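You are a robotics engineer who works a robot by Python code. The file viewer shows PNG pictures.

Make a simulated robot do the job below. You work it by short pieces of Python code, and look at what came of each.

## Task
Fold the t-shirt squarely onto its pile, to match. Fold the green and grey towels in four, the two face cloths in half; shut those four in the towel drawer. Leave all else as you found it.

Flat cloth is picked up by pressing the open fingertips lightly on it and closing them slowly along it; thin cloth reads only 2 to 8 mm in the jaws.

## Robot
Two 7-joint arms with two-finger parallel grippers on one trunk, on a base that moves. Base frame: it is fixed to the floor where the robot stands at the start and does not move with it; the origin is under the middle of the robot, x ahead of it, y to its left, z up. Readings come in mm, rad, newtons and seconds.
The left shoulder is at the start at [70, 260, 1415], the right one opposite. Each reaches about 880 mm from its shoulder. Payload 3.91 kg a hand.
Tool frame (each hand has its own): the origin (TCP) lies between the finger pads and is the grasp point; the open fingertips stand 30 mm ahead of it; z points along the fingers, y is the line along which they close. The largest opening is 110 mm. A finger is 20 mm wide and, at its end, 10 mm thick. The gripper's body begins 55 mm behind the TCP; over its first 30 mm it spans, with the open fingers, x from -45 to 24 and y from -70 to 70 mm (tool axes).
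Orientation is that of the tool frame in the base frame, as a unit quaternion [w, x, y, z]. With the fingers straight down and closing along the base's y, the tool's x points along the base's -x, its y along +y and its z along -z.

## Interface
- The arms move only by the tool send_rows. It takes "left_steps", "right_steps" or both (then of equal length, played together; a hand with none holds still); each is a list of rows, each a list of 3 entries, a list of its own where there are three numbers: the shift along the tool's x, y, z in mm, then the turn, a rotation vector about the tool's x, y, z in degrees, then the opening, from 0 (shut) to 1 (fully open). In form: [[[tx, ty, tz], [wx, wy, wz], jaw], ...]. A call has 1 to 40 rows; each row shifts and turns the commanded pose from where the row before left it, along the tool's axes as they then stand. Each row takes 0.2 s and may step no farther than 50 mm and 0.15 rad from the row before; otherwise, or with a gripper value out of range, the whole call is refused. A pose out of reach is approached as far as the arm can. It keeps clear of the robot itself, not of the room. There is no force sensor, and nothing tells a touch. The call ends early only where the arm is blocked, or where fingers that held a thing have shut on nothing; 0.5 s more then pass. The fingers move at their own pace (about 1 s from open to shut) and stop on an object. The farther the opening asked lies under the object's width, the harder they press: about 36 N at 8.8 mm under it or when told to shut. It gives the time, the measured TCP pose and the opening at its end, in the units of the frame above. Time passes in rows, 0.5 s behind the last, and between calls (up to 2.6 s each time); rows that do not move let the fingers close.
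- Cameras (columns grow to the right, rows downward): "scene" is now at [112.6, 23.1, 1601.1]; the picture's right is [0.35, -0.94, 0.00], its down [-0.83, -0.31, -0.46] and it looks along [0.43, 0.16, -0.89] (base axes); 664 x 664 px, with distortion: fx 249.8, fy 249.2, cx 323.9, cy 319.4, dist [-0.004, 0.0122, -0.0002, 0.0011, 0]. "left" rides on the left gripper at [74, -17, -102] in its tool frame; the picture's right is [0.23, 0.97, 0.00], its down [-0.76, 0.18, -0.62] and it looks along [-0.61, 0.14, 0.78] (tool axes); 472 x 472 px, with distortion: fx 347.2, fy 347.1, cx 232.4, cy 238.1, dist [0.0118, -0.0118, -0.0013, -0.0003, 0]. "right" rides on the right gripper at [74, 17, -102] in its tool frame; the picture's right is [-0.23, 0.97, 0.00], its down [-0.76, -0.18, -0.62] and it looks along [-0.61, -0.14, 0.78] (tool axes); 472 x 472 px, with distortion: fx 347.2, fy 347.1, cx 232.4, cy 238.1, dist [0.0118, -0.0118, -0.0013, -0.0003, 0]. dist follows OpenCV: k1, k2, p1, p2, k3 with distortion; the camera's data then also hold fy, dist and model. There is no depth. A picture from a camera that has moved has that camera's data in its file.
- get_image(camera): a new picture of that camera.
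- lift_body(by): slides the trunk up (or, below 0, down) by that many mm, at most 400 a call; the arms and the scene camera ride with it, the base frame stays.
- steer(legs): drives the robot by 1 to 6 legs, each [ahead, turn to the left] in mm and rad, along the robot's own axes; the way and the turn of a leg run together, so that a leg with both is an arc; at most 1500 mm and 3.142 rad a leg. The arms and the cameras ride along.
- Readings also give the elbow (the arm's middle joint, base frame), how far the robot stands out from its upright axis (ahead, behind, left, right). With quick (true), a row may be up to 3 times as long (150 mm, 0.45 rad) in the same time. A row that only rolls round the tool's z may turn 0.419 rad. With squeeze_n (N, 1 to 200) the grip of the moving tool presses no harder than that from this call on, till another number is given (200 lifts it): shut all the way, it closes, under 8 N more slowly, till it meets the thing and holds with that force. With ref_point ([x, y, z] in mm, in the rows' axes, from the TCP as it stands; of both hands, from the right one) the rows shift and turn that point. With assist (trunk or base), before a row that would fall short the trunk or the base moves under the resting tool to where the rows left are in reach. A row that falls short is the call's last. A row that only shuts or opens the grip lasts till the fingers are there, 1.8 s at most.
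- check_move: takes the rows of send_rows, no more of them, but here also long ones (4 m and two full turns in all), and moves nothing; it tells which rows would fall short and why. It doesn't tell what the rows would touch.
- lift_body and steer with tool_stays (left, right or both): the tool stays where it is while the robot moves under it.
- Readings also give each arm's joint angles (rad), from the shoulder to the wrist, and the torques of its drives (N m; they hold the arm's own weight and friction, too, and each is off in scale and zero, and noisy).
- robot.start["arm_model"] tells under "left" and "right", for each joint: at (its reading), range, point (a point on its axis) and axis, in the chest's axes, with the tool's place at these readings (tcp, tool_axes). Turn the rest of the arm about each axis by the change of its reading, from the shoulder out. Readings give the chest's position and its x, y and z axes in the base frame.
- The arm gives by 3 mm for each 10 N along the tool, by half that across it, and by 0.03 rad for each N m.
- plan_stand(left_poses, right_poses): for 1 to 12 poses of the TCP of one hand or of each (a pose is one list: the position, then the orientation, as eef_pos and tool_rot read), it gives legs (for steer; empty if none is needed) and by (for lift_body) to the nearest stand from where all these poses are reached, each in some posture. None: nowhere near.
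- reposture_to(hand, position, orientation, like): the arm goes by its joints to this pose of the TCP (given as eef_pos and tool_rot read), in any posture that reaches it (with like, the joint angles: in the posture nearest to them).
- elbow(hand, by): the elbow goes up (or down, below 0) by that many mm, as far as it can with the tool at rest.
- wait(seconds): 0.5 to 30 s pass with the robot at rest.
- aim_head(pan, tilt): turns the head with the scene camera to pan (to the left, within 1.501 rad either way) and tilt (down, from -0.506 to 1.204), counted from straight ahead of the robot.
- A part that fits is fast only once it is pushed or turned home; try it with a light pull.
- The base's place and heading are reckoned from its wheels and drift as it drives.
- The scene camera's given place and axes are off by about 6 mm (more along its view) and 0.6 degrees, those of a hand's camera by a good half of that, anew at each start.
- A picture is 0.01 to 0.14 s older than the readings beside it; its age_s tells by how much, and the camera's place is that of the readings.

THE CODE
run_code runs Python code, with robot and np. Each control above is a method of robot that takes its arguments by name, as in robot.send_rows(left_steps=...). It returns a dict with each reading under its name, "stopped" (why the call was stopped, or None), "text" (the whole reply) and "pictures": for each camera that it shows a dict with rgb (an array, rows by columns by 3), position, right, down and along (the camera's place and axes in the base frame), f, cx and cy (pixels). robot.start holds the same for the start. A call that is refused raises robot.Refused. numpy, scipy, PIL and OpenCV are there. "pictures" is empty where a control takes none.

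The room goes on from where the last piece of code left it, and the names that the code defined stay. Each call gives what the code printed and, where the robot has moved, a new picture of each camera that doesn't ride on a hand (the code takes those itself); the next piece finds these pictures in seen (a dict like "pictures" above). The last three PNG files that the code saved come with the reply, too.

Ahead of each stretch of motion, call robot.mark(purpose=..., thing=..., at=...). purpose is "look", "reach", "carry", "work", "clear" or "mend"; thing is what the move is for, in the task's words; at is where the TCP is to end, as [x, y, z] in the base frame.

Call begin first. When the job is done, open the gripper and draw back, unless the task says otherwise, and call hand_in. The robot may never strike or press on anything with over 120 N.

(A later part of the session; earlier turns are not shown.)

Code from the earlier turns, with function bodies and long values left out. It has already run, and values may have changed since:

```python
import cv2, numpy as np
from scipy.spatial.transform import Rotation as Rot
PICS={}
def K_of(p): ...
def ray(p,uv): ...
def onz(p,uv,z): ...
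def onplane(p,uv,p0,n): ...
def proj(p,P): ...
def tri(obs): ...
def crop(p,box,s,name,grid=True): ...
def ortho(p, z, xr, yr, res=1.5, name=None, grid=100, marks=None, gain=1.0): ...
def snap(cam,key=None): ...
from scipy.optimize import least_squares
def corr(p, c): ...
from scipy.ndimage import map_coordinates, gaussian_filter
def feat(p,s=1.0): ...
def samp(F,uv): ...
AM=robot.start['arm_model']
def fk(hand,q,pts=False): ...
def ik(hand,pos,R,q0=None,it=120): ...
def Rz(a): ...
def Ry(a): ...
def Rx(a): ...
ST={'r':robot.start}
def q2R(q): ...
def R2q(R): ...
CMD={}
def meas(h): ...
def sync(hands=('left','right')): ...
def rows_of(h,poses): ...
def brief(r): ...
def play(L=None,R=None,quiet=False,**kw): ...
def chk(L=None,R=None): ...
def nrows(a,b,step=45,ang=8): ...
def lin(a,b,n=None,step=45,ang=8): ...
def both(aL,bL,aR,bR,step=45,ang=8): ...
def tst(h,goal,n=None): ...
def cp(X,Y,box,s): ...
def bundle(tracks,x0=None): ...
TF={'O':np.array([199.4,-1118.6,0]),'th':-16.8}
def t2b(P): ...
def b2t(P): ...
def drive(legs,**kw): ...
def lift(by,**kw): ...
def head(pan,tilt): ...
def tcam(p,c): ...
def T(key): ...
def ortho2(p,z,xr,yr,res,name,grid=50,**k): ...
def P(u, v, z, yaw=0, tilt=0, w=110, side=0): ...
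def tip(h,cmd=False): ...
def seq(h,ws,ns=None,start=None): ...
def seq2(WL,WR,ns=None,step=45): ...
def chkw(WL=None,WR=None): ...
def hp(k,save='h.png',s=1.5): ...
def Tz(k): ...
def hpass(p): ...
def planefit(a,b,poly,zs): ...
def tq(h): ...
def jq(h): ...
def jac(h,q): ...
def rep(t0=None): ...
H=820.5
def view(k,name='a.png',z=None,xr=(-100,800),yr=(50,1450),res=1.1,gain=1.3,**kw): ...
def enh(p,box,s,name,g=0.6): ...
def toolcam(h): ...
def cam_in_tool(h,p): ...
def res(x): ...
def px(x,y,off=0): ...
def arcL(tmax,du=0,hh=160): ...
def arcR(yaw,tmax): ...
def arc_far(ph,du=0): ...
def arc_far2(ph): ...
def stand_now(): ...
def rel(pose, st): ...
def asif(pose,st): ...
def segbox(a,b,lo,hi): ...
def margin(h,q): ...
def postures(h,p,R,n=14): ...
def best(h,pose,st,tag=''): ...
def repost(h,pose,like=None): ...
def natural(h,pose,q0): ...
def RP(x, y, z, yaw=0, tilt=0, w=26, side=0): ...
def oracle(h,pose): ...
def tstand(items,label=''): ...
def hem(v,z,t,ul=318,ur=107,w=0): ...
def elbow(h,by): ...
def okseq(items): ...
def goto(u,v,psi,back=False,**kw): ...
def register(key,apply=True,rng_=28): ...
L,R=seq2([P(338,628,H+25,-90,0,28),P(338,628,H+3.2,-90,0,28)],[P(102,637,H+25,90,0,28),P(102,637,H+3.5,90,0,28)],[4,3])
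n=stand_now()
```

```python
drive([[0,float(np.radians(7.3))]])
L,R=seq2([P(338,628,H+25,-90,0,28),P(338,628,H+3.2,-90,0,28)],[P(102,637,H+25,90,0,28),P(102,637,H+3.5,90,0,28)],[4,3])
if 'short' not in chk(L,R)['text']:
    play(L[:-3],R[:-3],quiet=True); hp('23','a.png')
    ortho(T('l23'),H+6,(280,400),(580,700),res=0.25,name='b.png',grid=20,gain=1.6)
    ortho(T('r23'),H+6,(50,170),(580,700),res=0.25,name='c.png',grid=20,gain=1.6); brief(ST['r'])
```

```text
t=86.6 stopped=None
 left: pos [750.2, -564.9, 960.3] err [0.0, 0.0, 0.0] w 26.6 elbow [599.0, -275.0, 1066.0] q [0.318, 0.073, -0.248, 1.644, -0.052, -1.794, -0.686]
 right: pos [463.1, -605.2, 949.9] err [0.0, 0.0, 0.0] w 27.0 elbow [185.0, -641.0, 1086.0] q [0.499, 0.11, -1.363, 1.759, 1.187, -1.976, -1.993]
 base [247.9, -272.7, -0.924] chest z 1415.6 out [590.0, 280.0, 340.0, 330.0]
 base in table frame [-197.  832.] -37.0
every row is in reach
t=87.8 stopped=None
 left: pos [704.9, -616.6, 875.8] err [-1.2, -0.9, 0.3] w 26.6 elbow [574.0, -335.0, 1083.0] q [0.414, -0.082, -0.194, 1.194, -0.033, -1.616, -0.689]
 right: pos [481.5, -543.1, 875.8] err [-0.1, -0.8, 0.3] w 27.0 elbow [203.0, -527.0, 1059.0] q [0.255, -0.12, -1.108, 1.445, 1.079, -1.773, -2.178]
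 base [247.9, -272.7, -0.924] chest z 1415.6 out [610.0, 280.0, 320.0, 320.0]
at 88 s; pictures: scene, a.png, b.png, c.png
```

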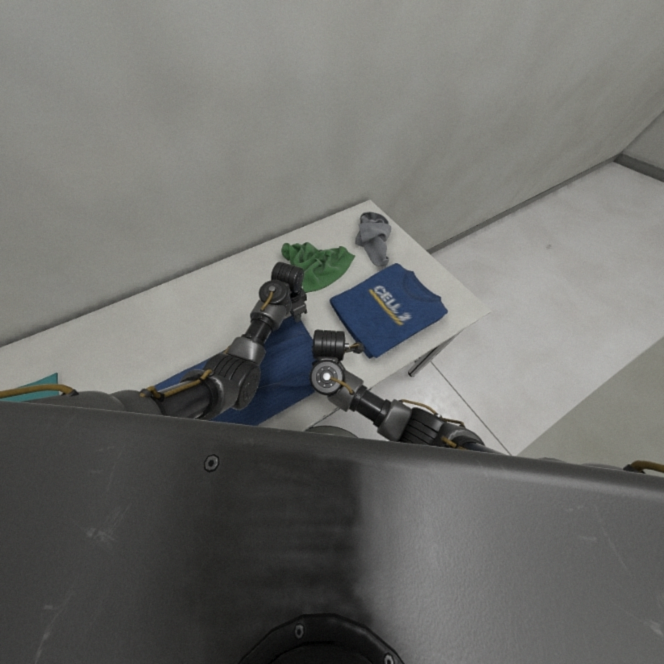

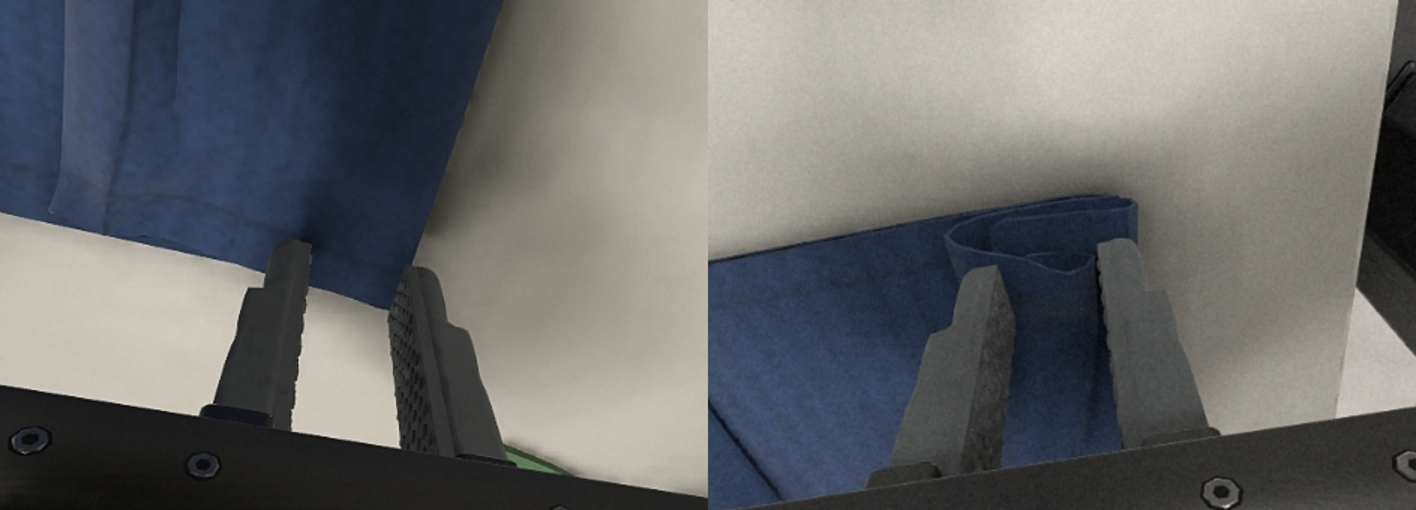

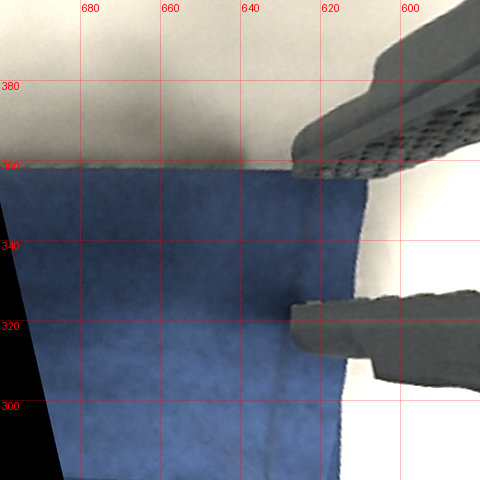

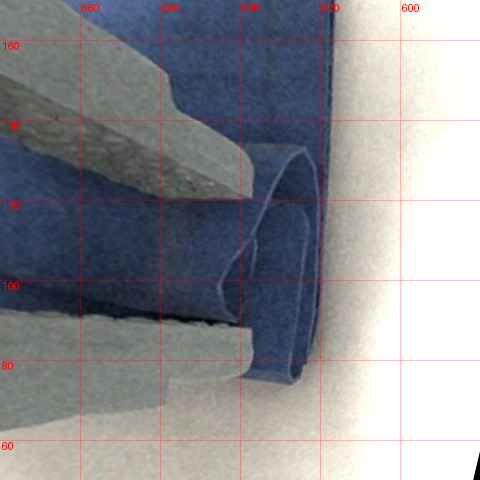

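```python
L,R=seq2([P(338,630,H+3.0,-90,0,28)],[P(95,640,H+3.5,90,0,28)],[3])
play(L,R,quiet=True); rep()
L,R=seq2([P(327,630,H+3.0,-90,0,6),P(327,630,H+3.0,-90,0,0)],[P(106,640,H+3.5,90,0,6),P(106,640,H+3.5,90,0,0)],[6,2])
play(L,R,quiet=True); rep(); hp('24','a.png')
if min(meas('left')[2],meas('right')[2])>1.2:
    robot.mark(purpose='carry',thing='t-shirt',at=P(327,205,H+45)[0].tolist())
    L,R=seq2([P(327,600,H+40,-90,6,0,-6)],[P(106,610,H+40,90,6,0,-6)],[3])
    play(L,R,quiet=True); rep(); hp('25','b.png')
```

```text
left cmd [338.  630.  823.5] err [-0.9 -0.9  1.9] w 26.6 tq [17.2  -3.57 -0.12  5.81  0.09 -0.23  0.02]
right cmd [ 95. 640. 824.] err [ 0.8 -0.6  2.5] w 27.0 tq [ 7.66 -5.44  0.19  6.   -0.1  -0.29 -0.01]
left cmd [327.  630.  823.5] err [-0.9 -0.3  1.7] w 1.8 tq [17.15 -3.4  -0.27  5.71  0.12 -0.3   0.03]
right cmd [106. 640. 824.] err [-0.3 -0.1  2.3] w 2.5 tq [ 9.42 -6.4   0.26  5.91 -0.1  -0.02 -0.01]
left cmd [327.  600.  860.5] err [-0.1 -0.4  0.4] w 0.0 tq [17.89 -4.77  0.31  6.78  0.07  0.01 -0.03]
right cmd [106.  610.  860.5] err [-0.8 -0.4 -0.5] w 2.5 tq [13.28 -5.86  1.99  7.18  0.03  0.09 -0.01]
at 99 s; pictures: scene, a.png, b.png
```

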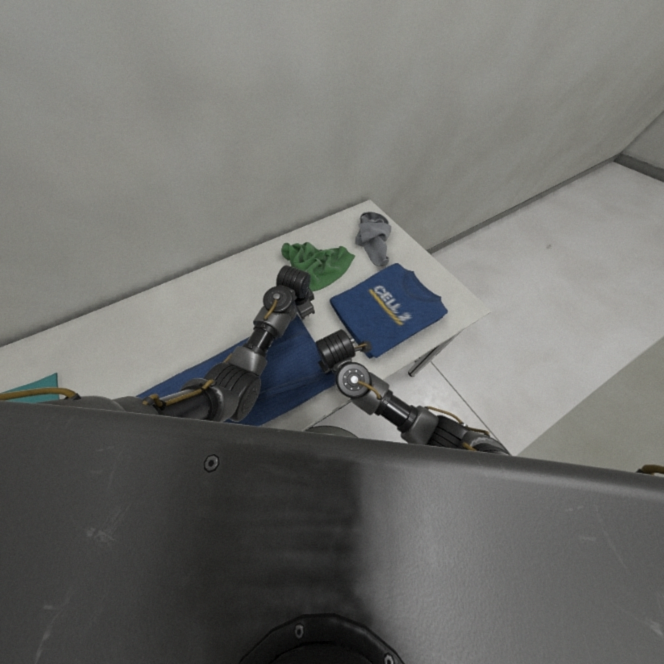

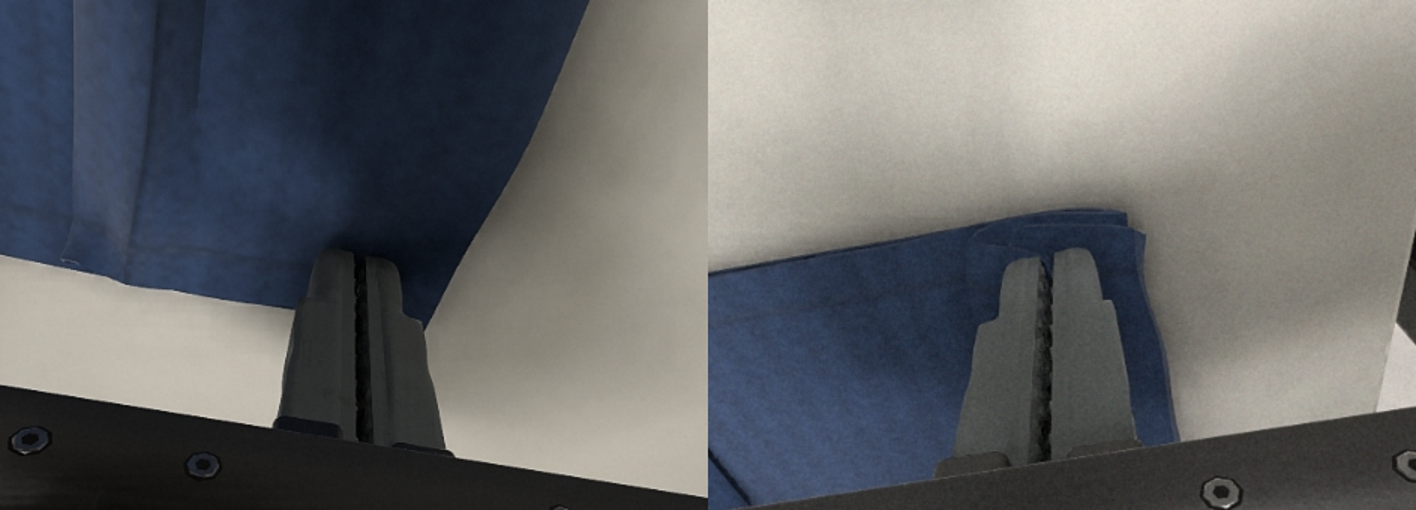

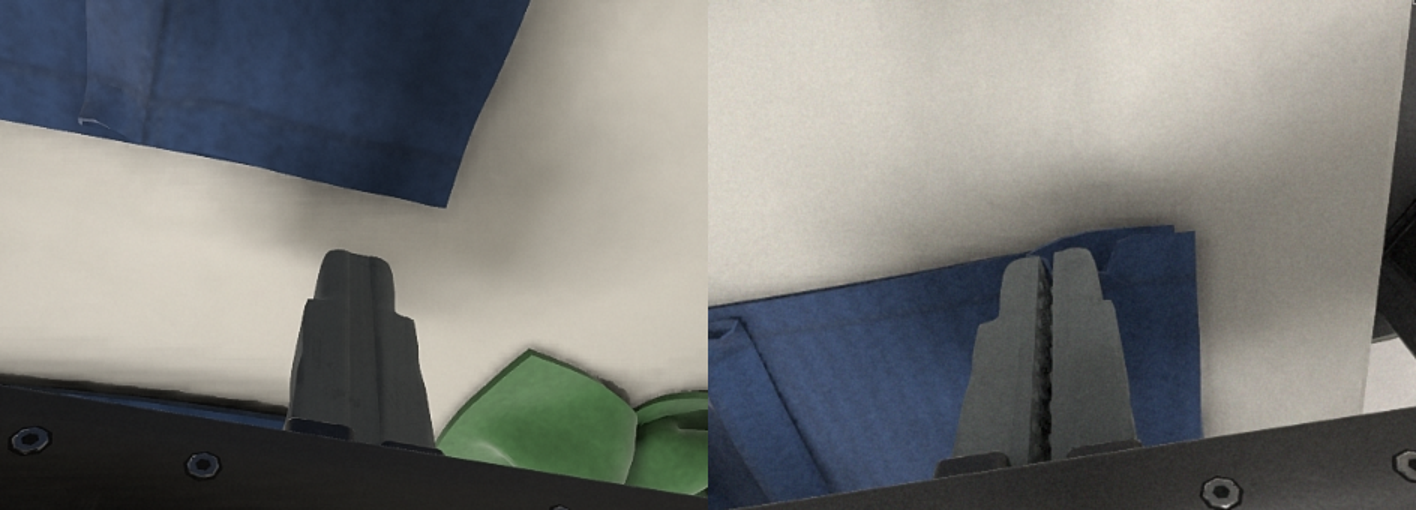

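```python
robot.mark(purpose='mend',thing='t-shirt',at=P(110,635,H+4)[0].tolist())
WL=[P(330,612,H+42,-90,3,20,-3),P(330,620,H+42,-90,0,50),P(328,625,H+40,-90,0,50),P(326,628,H+35,-90,0,50)]
WR=[P(150,618,H+30,90,-6,0,0),P(158,618,H+22,90,-8,0),P(172,618,H+24,90,-8,22),P(185,612,H+50,90,0,40)]
L,R=seq2(WL,WR,[3,1,2,2])
if 'short' not in chk(L,R)['text']:
    play(L,R,quiet=True); rep(); hp('26','a.png'); view('26','b.png',yr=(100,1000),xr=(-50,500),res=0.7)
```

```text
right hand would fall short: row 2, 3, 4, 5, 6 (row 2: the arm would meet the robot's body; short by 6.0 mm and 0.035 rad; another posture of the arm reaches the last pose; with assist the robot looks for a place from which the rows are in reach)
at 99 s; pictures: scene
```

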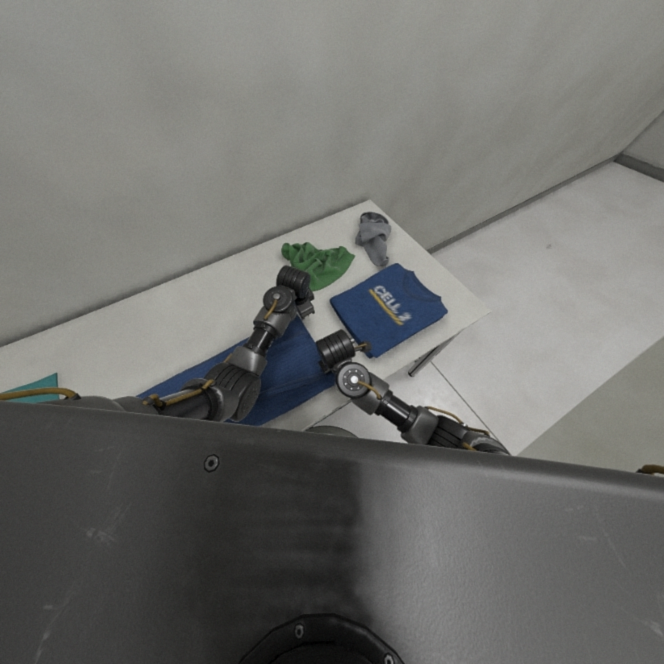

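```python
print('far corner',onz(T('l25'),[px(446,208),px(528,0),px(0,120)],H+6))
print('near corner',onz(T('r25'),[px(1195,232,708),px(1203,435,708),px(708,307,708)],H+6))
WL=[P(330,612,H+42,-90,3,20,-3),P(330,620,H+42,-90,0,50),P(328,625,H+40,-90,0,50),P(326,628,H+35,-90,0,50)]
for tl in (8,14,20):
    WR=[P(145,612,H+30,90,tl*.7,0,0),P(156,612,H+22,90,tl,0),P(166,612,H+25,90,tl,22),P(172,605,H+50,90,tl,40)]
    L,R=seq2(WL,WR,[3,1,2,2])
    if 'short' not in chk(L,R)['text']:
        play(L,R,quiet=True); rep(); hp('26','a.png'); view('26','b.png',yr=(100,1000),xr=(-50,500),res=0.7); break
```

```text
far corner [[360.589 610.74  826.5  ]
 [360.757 672.073 826.5  ]
 [223.635 613.919 826.5  ]]
near corner [[ 62.895 615.319 826.5  ]
 [ 66.646 703.984 826.5  ]
 [255.229 613.089 826.5  ]]
right hand would fall short: row 3, 6, 7, 8 (row 3: the arm would meet the robot's body; short by 4.0 mm and 0.017 rad; another posture of the arm reaches the last pose; with assist the robot looks for a place from which the rows are in reach)
every row is in reach
left cmd [326.  628.  855.5] err [ 0.4 -0.4 -0.1] w 49.7 tq [18.53 -3.31 -0.11  6.79  0.09 -0.23  0.01]
right cmd [172.  605.  870.5] err [-0.2 -0.4 -0.3] w 40.3 tq [13.91 -7.32  0.71  7.59 -0.17  0.09 -0.02]
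at 101 s; pictures: scene, a.png, b.png
```

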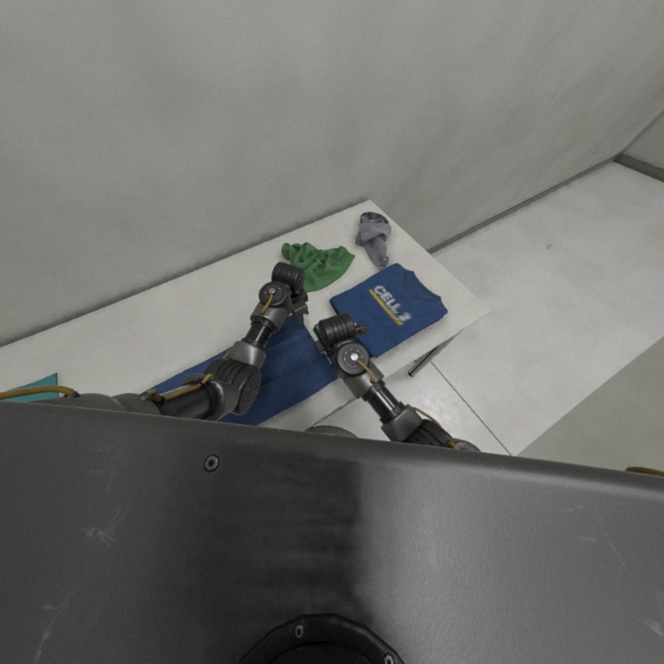

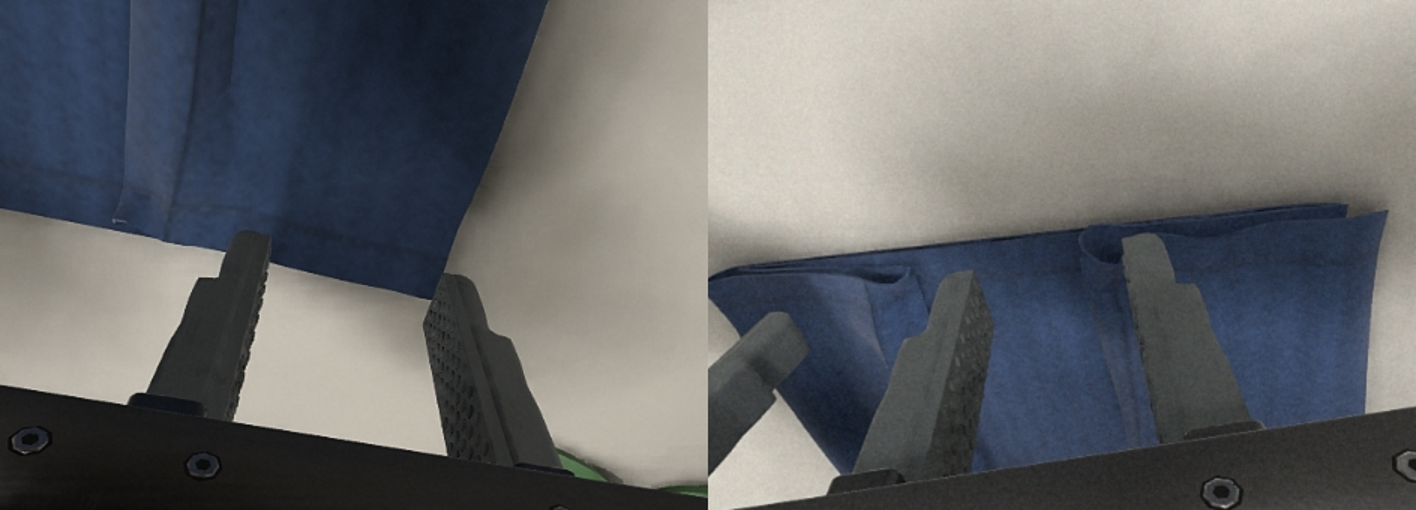

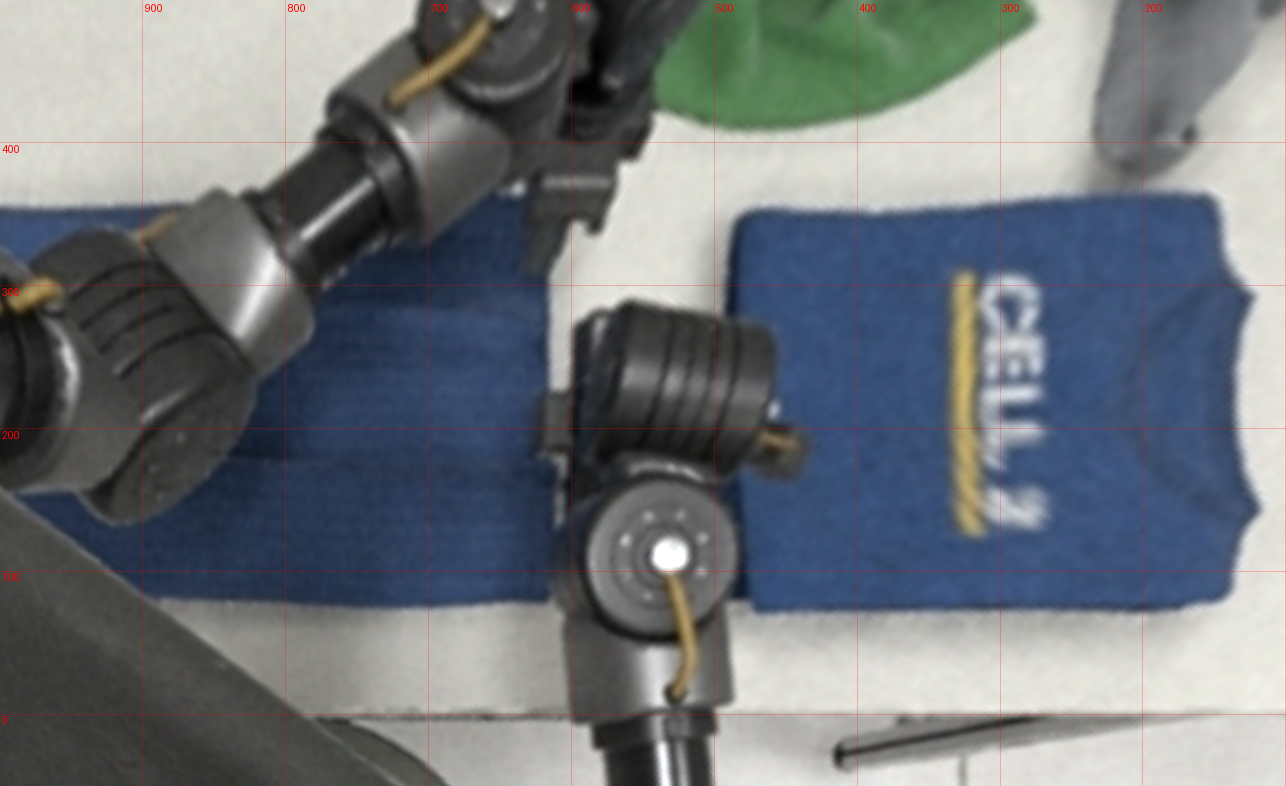

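```python
cn=onz(T('r26'),[px(1387,211,708),px(1368,380,708),px(1346,205,708)],H+5); cf=onz(T('l26'),[px(433,299),px(545,0),px(200,243)],H+6)
print(cn,cf)
un=cn[0,0]+7+27.5; uf=cf[0,0]-7-27.5; vn=cn[0,1]+22; vf=cf[0,1]+22
robot.mark(purpose='reach',thing='t-shirt',at=P(un,vn,H+3)[0].tolist())
L,R=seq2([P(uf,vf,H+22,-90,0,55),P(uf,vf,H+2.3,-90,0,55)],[P(un,vn,H+22,90,0,55),P(un,vn,H+2.3,90,0,55)],[3,3])
if 'short' not in chk(L,R)['text']:
    play(L,R,quiet=True); rep(); hp('27','a.png')
    L,R=seq2([P(uf-23,vf,H+2.3,-90,0,8),P(uf-23,vf,H+2.3,-90,0,0)],[P(un+10,vn,H+2.3,90,0,8),P(un+10,vn,H+2.3,90,0,0)],[10,2])
    if 'short' not in chk(L,R)['text']:
        play(L,R,quiet=True); rep(); hp('28','b.png')
```

```text
[[ 78.586 615.833 825.5  ]
 [ 75.098 685.445 825.5  ]
 [ 89.929 612.507 825.5  ]] [[361.224 610.948 826.5  ]
 [360.327 704.706 826.5  ]
 [275.697 614.533 826.5  ]]
right hand would fall short: row 5, 6 (row 5: the arm would meet the robot's body; short by 7.0 mm and 0.0 rad; another posture of the arm reaches the last pose; with assist the robot looks for a place from which the rows are in reach)
at 101 s; pictures: scene
```

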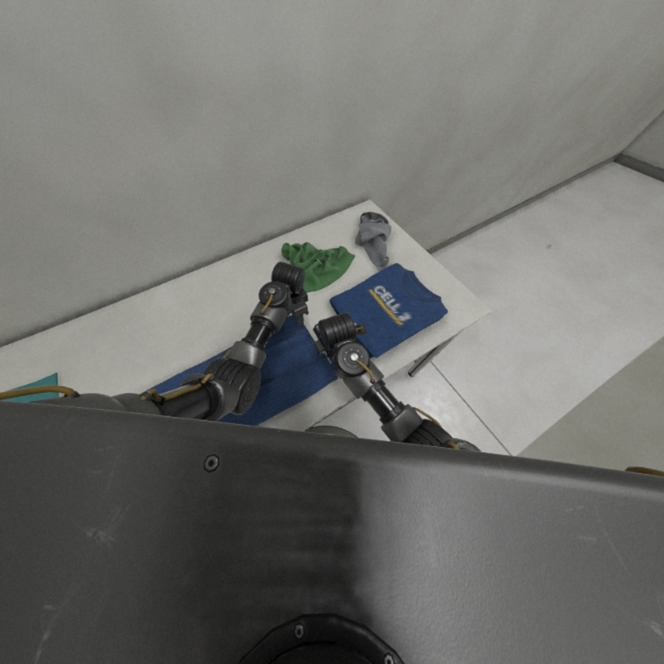

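```python
def ik_fix(h,p,R,j,val,q0):
    rg=np.array(AM[h]['range'])
    def f(x):
        q=np.insert(x,j,val); Tt,Rt=fk(h,q); return np.r_[Tt-p,200*Rot.from_matrix(R@Rt.T).as_rotvec()]
    x0=np.clip(np.delete(np.array(q0,float),j),np.delete(rg[:,0],j)+.021,np.delete(rg[:,1],j)-.021)
    s=least_squares(f,x0,bounds=(np.delete(rg[:,0],j)+.02,np.delete(rg[:,1],j)-.02),max_nfev=60)
    q=np.insert(s.x,j,val); return q,np.linalg.norm(s.fun),fk(h,q,True)[2][3]
print(jq('right'),jq('left'))
for z in (0,30):
  for yaw in (135,-45):
    p,R,_=rel(P(119,656,H+z,yaw),stand_now()); print(p.round(),yaw)
    for j5 in (-1.35,-1.0,0,1.0,1.35):
        q,e,el=ik_fix('right',p,R,4,j5,[0.4,0,-1,1.3,j5,-1.5,(-2.0 if yaw>0 else 1.1)-j5]); print('  ',q.round(2),round(e,1),el.round())
```

```text
[ 0.166 -0.138 -0.75   1.559  0.291 -1.527 -1.744] [ 0.387 -0.086 -0.202  1.265 -0.037 -1.662 -0.675]
[ 358.   49. -565.] 135
   [ 0.32 -0.21 -0.64  1.18 -1.35 -1.54 -0.98] 0.0 [ 210. -164. -339.]
   [ 0.22 -0.2  -0.61  1.29 -1.   -1.61 -1.37] 0.0 [ 176. -167. -352.]
   [ 0.15 -0.16 -0.81  1.41  0.   -1.63 -2.18] 0.0 [ 146. -178. -363.]
   [ 0.2  -0.23 -1.    1.3   1.   -1.62 -2.98] 1.3 [ 157. -148. -352.]
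   [ 0.32 -0.19 -1.32  1.29  1.35 -1.77 -2.98] 31.1 [ 193. -159. -344.]
[ 358.   49. -565.] -45
   [ 0.32 -0.21 -0.64  1.18 -1.35 -1.54  2.16] 0.0 [ 210. -164. -339.]
   [ 0.22 -0.2  -0.61  1.29 -1.   -1.61  1.77] 0.0 [ 176. -167. -352.]
   [ 0.15 -0.16 -0.81  1.41  0.   -1.63  0.96] 0.0 [ 146. -178. -363.]
   [ 0.19 -0.23 -0.99  1.29  1.   -1.61  0.15] 0.0 [ 156. -147. -352.]
   [ 0.2  -0.33 -0.93  1.18  1.35 -1.54 -0.24] 0.0 [ 156. -114. -339.]
[ 358.   49. -535.] 135
   [ 0.19 -0.32 -0.38  1.31 -1.35 -1.79 -1.21] 0.0 [ 167. -129. -343.]
   [ 0.16 -0.27 -0.49  1.41 -1.   -1.76 -1.48] 0.0 [ 153. -146. -352.]
   [ 0.15 -0.16 -0.81  1.51  0.   -1.73 -2.18] 0.0 [ 147. -178. -362.]
   [ 0.26 -0.17 -1.11  1.41  1.   -1.76 -2.88] 0.0 [ 178. -169. -352.]
   [ 0.37 -0.16 -1.34  1.36  1.35 -1.87 -2.98] 15.9 [ 211. -169. -340.]
[ 358.   49. -535.] -45
   [ 0.19 -0.32 -0.38  1.31 -1.35 -1.79  1.93] 0.0 [ 166. -129. -343.]
   [ 0.16 -0.27 -0.49  1.41 -1.   -1.76  1.66] 0.0 [ 153. -146. -352.]
   [ 0.15 -0.16 -0.81  1.51  0.   -1.73  0.96] 0.0 [ 146. -178. -363.]
   [ 0.26 -0.17 -1.11  1.41  1.   -1.76  0.26] 0.0 [ 178. -169. -352.]
   [ 0.31 -0.21 -1.19  1.31  1.35 -1.79 -0.01] 0.0 [ 194. -155. -343.]
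at 101 s; pictures: none, as the robot has not moved
```

```python
def hem2(v,z,t,ul=322,ur=118,w=0,yl=-135,yr=135):
    return P(ul,v-5,H+z,yl,t*.7,w,-t*.7),P(ur,v,H+z,yr,t*.7,w,-t*.7)
n=stand_now()
for dpsi in (5,7):
  for S2 in ((-92,705,-56,1415.7),(-95,715,-52,1415.7)):
    S1=(n[0],n[1],n[2]+dpsi,1415.7)
    it=[(*hem2(640,30,0,337,103),S1),(*hem2(640,0,0,337,103),S1),(*hem2(656,0,0),S1),(*hem2(610,45,10),S1),(*hem2(540,115,22),S1),(*hem2(460,155,30),S1),(*hem2(410,160,32,yr=125),S1),(*hem2(410,160,32,yr=125),S2),(*hem2(300,110,15,yr=120),S2),(*hem2(225,45,0,yr=120),S2)]
    print(dpsi,S2,okseq(it))
```

```text
5 (-92, 705, -56, 1415.7) OK
5 (-95, 715, -52, 1415.7) l:10 the arm is stretched
7 (-92, 705, -56, 1415.7) OK
7 (-95, 715, -52, 1415.7) l:10 the arm is stretched
at 101 s; pictures: scene
```

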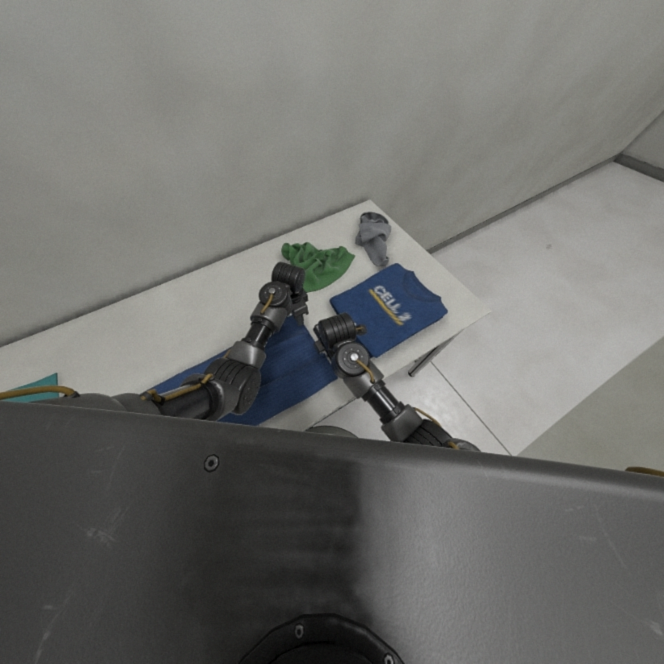

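```python
robot.mark(purpose='reach',thing='t-shirt',at=P(107,642,H+3)[0].tolist())
drive([[0,float(np.radians(6))]])
L,R=seq2([P(334,638,H+22,-135,0,52),P(334,638,H+2.3,-135,0,52)],[P(107,642,H+22,135,0,52),P(107,642,H+2.3,135,0,52)],[3,3])
if 'short' not in chk(L,R)['text']:
    play(L,R,quiet=True); rep(); hp('27','a.png')
```

```text
t=102.3 stopped=None
 left: pos [727.4, -565.1, 885.4] err [0.0, 0.0, 0.0] w 49.7 elbow [571.0, -296.0, 1079.0] q [0.389, -0.086, -0.204, 1.264, -0.037, -1.662, -0.675]
 right: pos [564.3, -559.2, 899.2] err [0.0, 0.0, 0.0] w 40.3 elbow [213.0, -513.0, 1052.0] q [0.166, -0.138, -0.75, 1.557, 0.291, -1.527, -1.744]
 base [242.1, -274.7, -0.817] chest z 1415.3 out [600.0, 280.0, 320.0, 320.0]
 base in table frame [-202.  829.] -30.9
every row is in reach
left cmd [334.  638.  822.8] err [-0.3 -0.5  1.9] w 51.8 tq [18.65 -4.24  0.42  5.47  0.12 -0.15 -0.02]
right cmd [107.  642.  822.8] err [-0.3 -0.4  1.6] w 50.4 tq [ 9.37 -5.42 -0.02  6.5  -0.11 -0.1  -0.01]
at 105 s; pictures: scene, a.png
```

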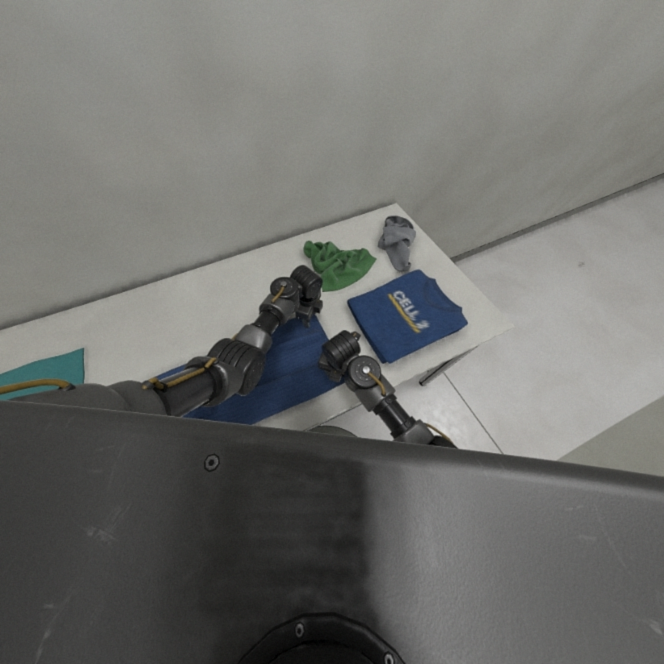

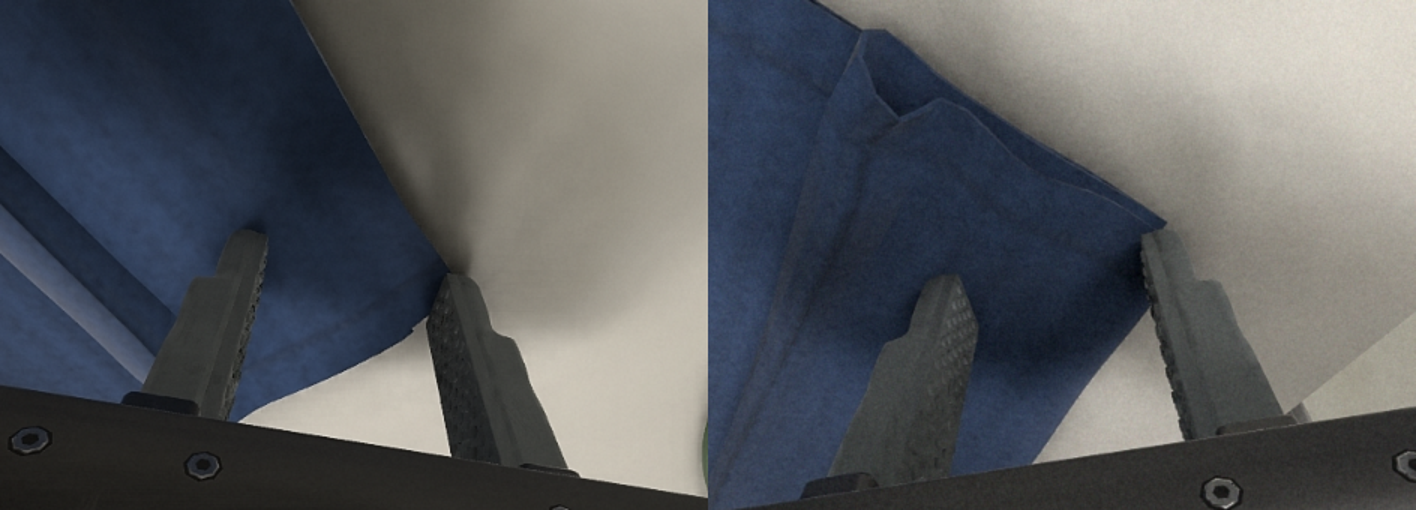

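```python
L,R=seq2([P(334,638,H+1.3,-135,0,52),P(319,653,H+1.3,-135,0,8),P(319,653,H+1.3,-135,0,0)],[P(107,642,H+1.3,135,0,50),P(121,656,H+1.3,135,0,8),P(121,656,H+1.3,135,0,0)],[1,9,2])
play(L,R,quiet=True); rep(); hp('28','b.png')
```

```text
left cmd [319.  653.  821.8] err [-0.8 -0.7  2.7] w 4.0 tq [17.06 -3.76  0.21  5.34  0.07 -0.15  0.  ]
right cmd [121.  656.  821.8] err [-0.3  0.1  2.4] w 4.3 tq [ 8.88 -5.83  0.39  5.98 -0.13 -0.01 -0.03]
at 109 s; pictures: scene, b.png
```

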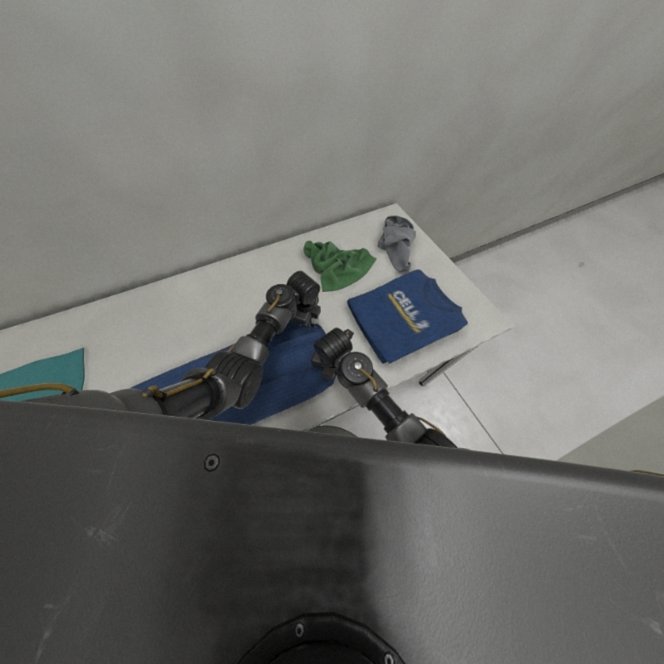

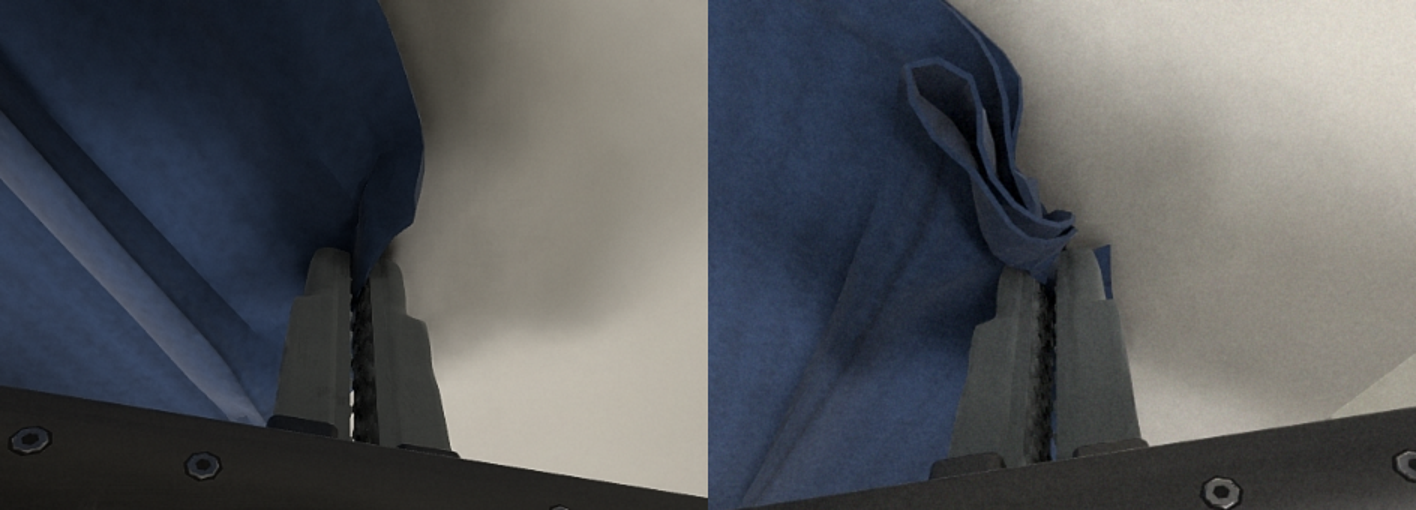

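```python
def hem3(v,z,t,du,yr=135): 
    return P(319+du,v-3,H+z,-135,t*.7,0,-t*.7),P(121+du,v,H+z,yr,t*.7,0,-t*.7)
A=[hem3(640,22,3,-1),hem3(600,62,12,-4),hem3(540,120,22,-8),hem3(470,160,30,-12,130),hem3(415,165,32,-14,125)]
L,R=seq2([a[0] for a in A],[a[1] for a in A],[1,2,3,3,2])
if 'short' not in chk(L,R)['text']:
    robot.mark(purpose='carry',thing='t-shirt',at=P(305,225,H+45)[0].tolist())
    play(L,R); hp('29','a.png'); view('29','b.png',yr=(100,1300),xr=(-50,600),res=0.9)
```

```text
every row is in reach
t=111.2 stopped=None
 left: pos [606.7, -801.4, 1011.8] err [-1.4, -0.9, 0.7] w 3.6 elbow [578.0, -405.0, 1155.0] q [0.712, -0.232, -0.752, 1.079, -0.222, -1.262, -0.864]
 right: pos [417.2, -744.5, 1011.0] err [-1.3, -1.2, -0.1] w 4.0 elbow [76.0, -679.0, 1081.0] q [0.26, 0.438, -0.775, 2.124, 0.059, -1.735, -1.883]
 base [242.1, -274.7, -0.819] chest z 1415.3 out [660.0, 280.0, 330.0, 480.0]
at 112 s; pictures: scene, a.png, b.png
```

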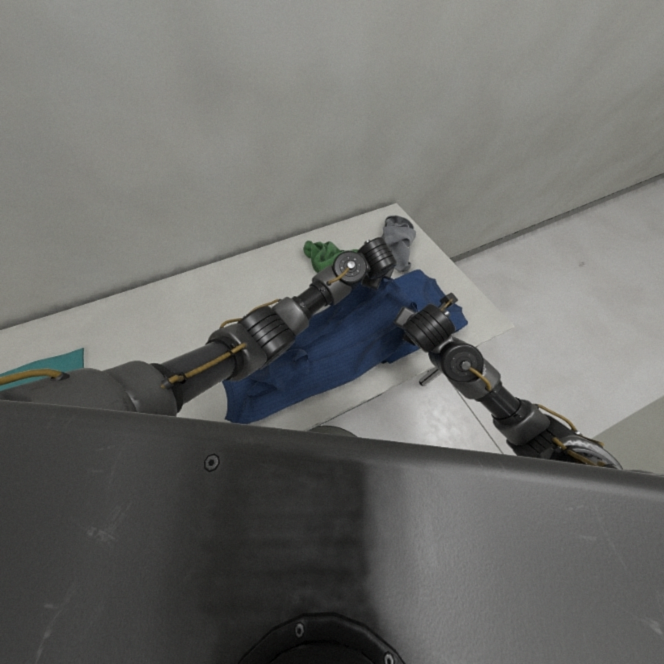

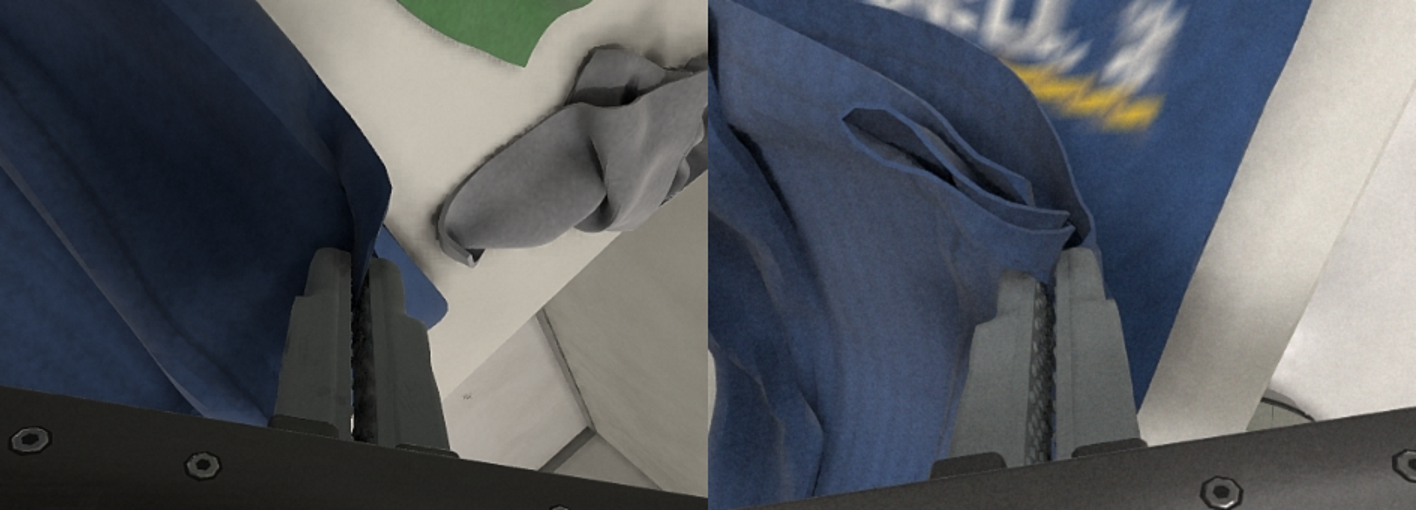

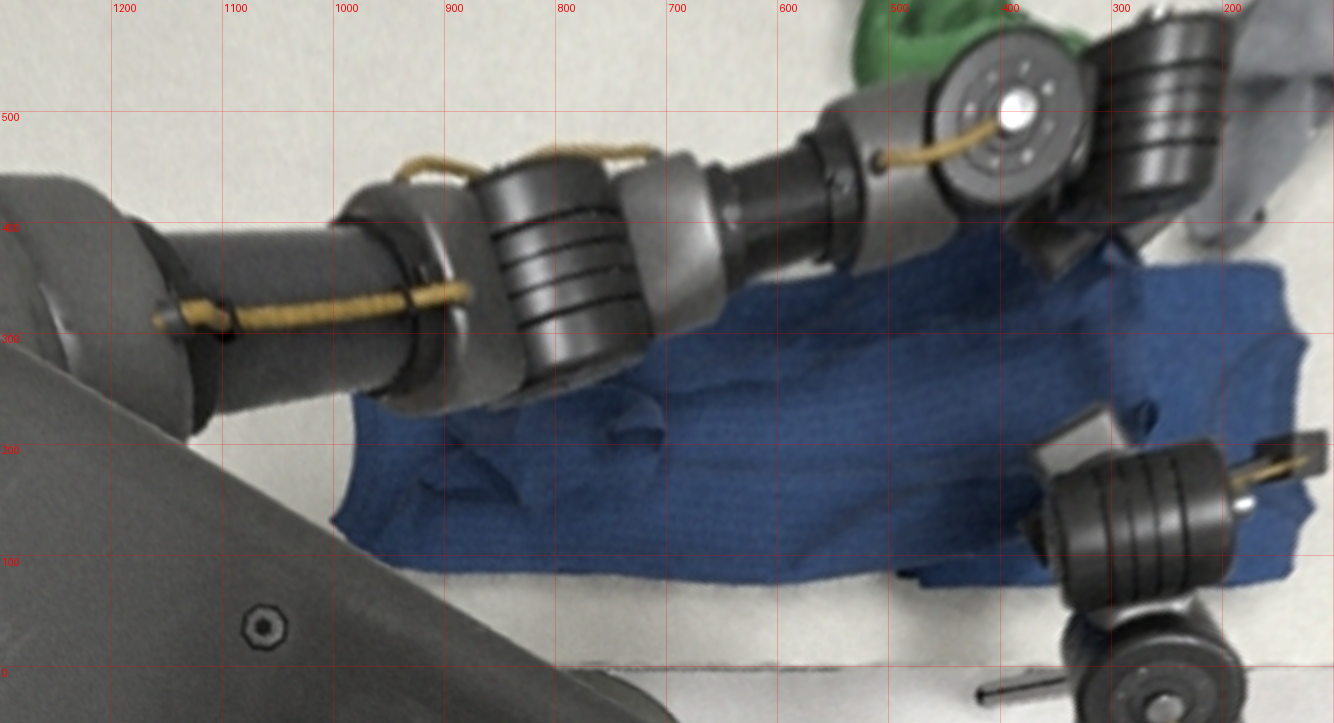

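```python
PICS['s28']=PICS['s26']
def yellow_end(p,z):
    im=ortho(p,z,(60,200),(280,400),res=0.5).astype(int); m=(im[...,0]-im[...,2]>40)&(im[...,1]-im[...,2]>25)
    r,c=np.nonzero(m); u=200-r*.5; v=400-c*.5; u0=np.percentile(u,1); s=u<u0+25
    return round(u0,1),round(v[s].mean(),1)
for z in (835,845,855,865): print(z,yellow_end(T('r29'),z),yellow_end(T('s26'),z),yellow_end(T('s22'),z))
keep={h:list(CMD[h]) for h in CMD}
drive([[0,float(np.radians(-8))],[168,float(np.radians(-18))]],tool_stays='both')
print({h:(CMD[h][0]-keep[h][0]).round(1) for h in CMD})
hp('30','a.png'); PICS['s30']=snap('scene'); register('s30'); view('30','b.png',yr=(0,1000),xr=(-50,780),res=0.9)
print(tip('left'),tip('right'),stand_now())
```

```text
835 (np.float64(120.0), np.float64(332.8)) (np.float64(130.0), np.float64(328.7)) (np.float64(130.5), np.float64(328.7))
845 (np.float64(118.5), np.float64(335.0)) (np.float64(127.0), np.float64(334.3)) (np.float64(127.5), np.float64(334.2))
855 (np.float64(117.0), np.float64(337.3)) (np.float64(124.0), np.float64(339.9)) (np.float64(124.5), np.float64(339.7))
865 (np.float64(115.3), np.float64(339.6)) (np.float64(121.2), np.float64(345.6)) (np.float64(121.5), np.float64(345.2))
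t=117.5 stopped=None
 left: pos [612.1, -792.9, 1011.0] err [0.0, 0.0, 0.0] w 3.6 elbow [733.0, -464.0, 1069.0] q [0.218, 0.377, -0.747, 2.152, -0.089, -1.728, -0.559]
 right: pos [422.1, -738.6, 1010.9] err [0.0, 0.0, 0.0] w 4.0 elbow [94.0, -727.0, 1072.0] q [0.403, 0.206, -1.318, 2.161, -0.206, -1.852, -1.555]
 base [319.9, -419.4, -1.258] chest z 1415.5 out [470.0, 280.0, 460.0, 380.0]
 base in table frame [-87. 711.] -56.2
{'left': array([ 4. ,  7.6, -0.1]), 'right': array([ 3.6,  4.7, -0.2])}
register [ 0.79 -2.53 -0.4 ] {'far': (34, -0.0), 'right': (18, -0.0), 'left': (0, 0.0)}
[304.42  418.514 985.332] [106.778 420.071 985.193] (np.float64(-87.58265148337397), np.float64(711.6500024064801), np.float64(-56.56565455553067), 1415.5)
at 118 s; pictures: scene, a.png, b.png
```

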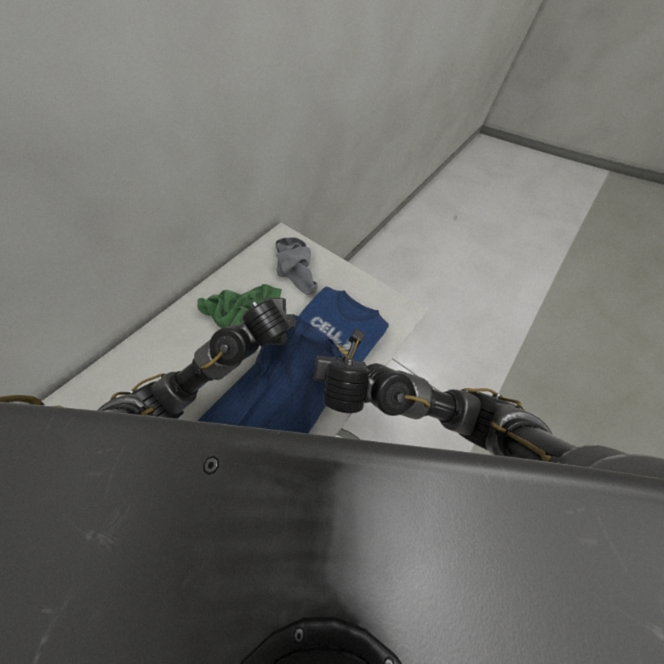

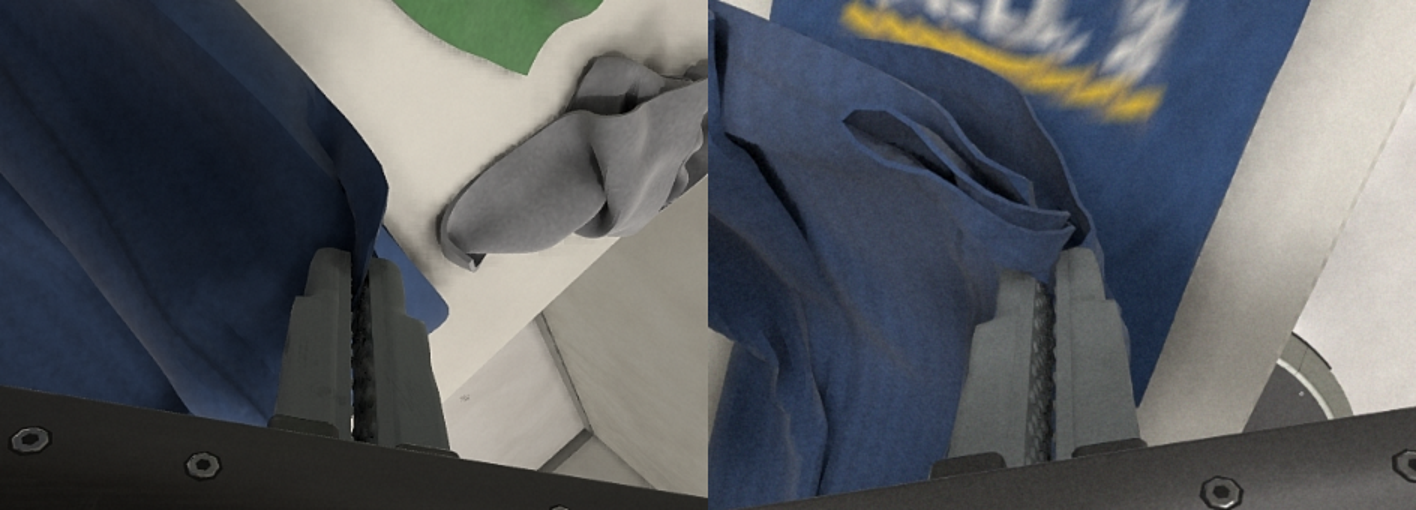

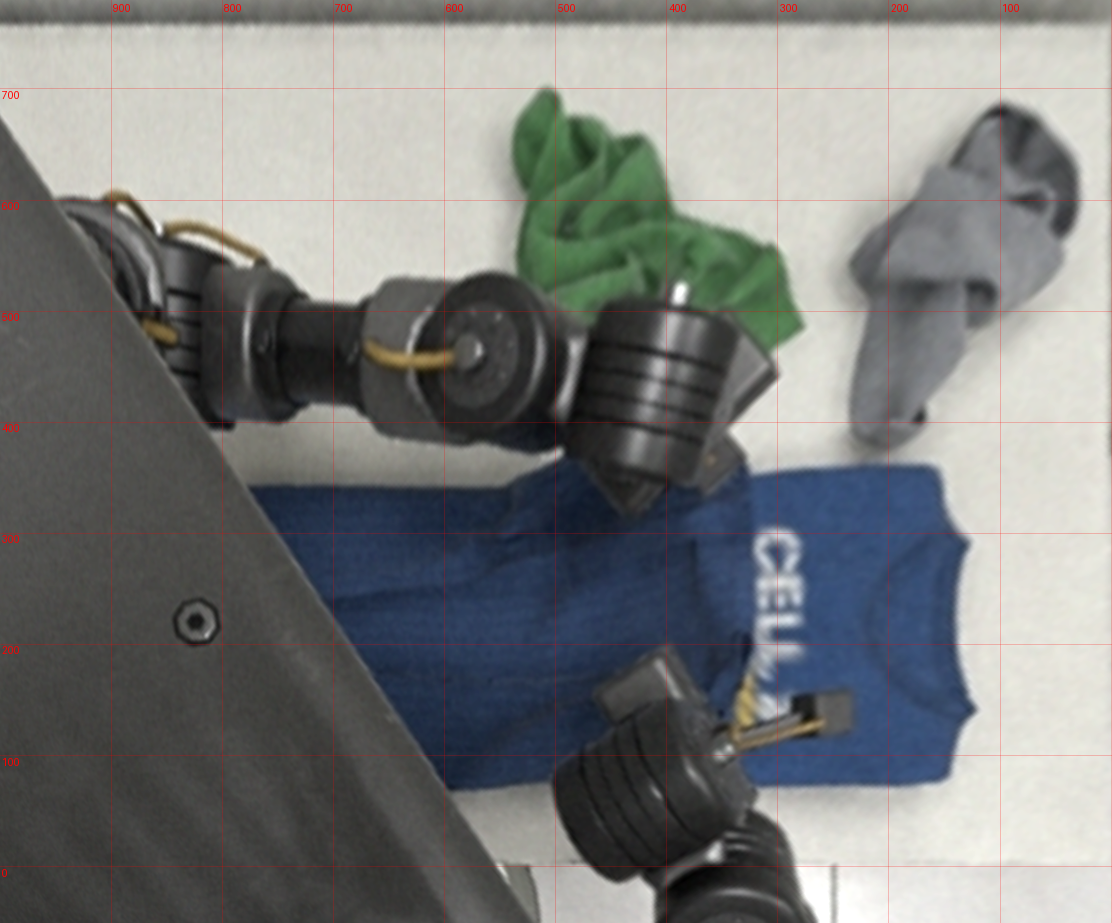

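```python
HP=847
print('near edge',onz(T('r30'),[px(1310,0,708),px(1230,190,708),px(1147,400,708)],HP-6).round(1))
print('far corner',onz(T('l30'),[px(447,305),px(385,228),px(430,329)],HP-4).round(1))
ortho(T('s30'),HP,(30,420),(100,420),res=0.5,name='c.png',grid=50,gain=1.3)
A=[hem3(360,160,27,-14,122),hem3(300,128,16,-14,120),hem3(255,85,6,-14,120),hem3(232,HP-H+24,0,-14,120)]
L,R=seq2([a[0] for a in A],[a[1] for a in A],[2,3,3,3])
if 'short' not in chk(L,R)['text']:
    play(L,R); hp('31','a.png'); view('31','b.png',z=HP+3,yr=(0,1000),xr=(-50,500),res=0.8)
```

```text
near edge [[ 67.  270.1 841. ]
 [ 66.  360.4 841. ]
 [ 61.8 479.7 841. ]]
far corner [[348.3 165.5 843. ]
 [345.2 281.4 843. ]
 [324.6 157.1 843. ]]
every row is in reach
t=121.0 stopped=None
 left: pos [569.0, -990.1, 900.9] err [-0.1, -0.6, -0.1] w 3.6 elbow [582.0, -688.0, 1162.0] q [0.73, -0.227, -0.26, 0.682, -0.059, -1.443, -0.967]
 right: pos [379.1, -934.1, 901.3] err [-0.0, -0.5, 0.3] w 4.0 elbow [189.0, -688.0, 1069.0] q [0.321, -0.115, -0.328, 1.401, 0.005, -1.737, -2.742]
 base [319.9, -419.4, -1.258] chest z 1415.5 out [680.0, 280.0, 330.0, 320.0]
at 121 s; pictures: scene, c.png, a.png, b.png
```

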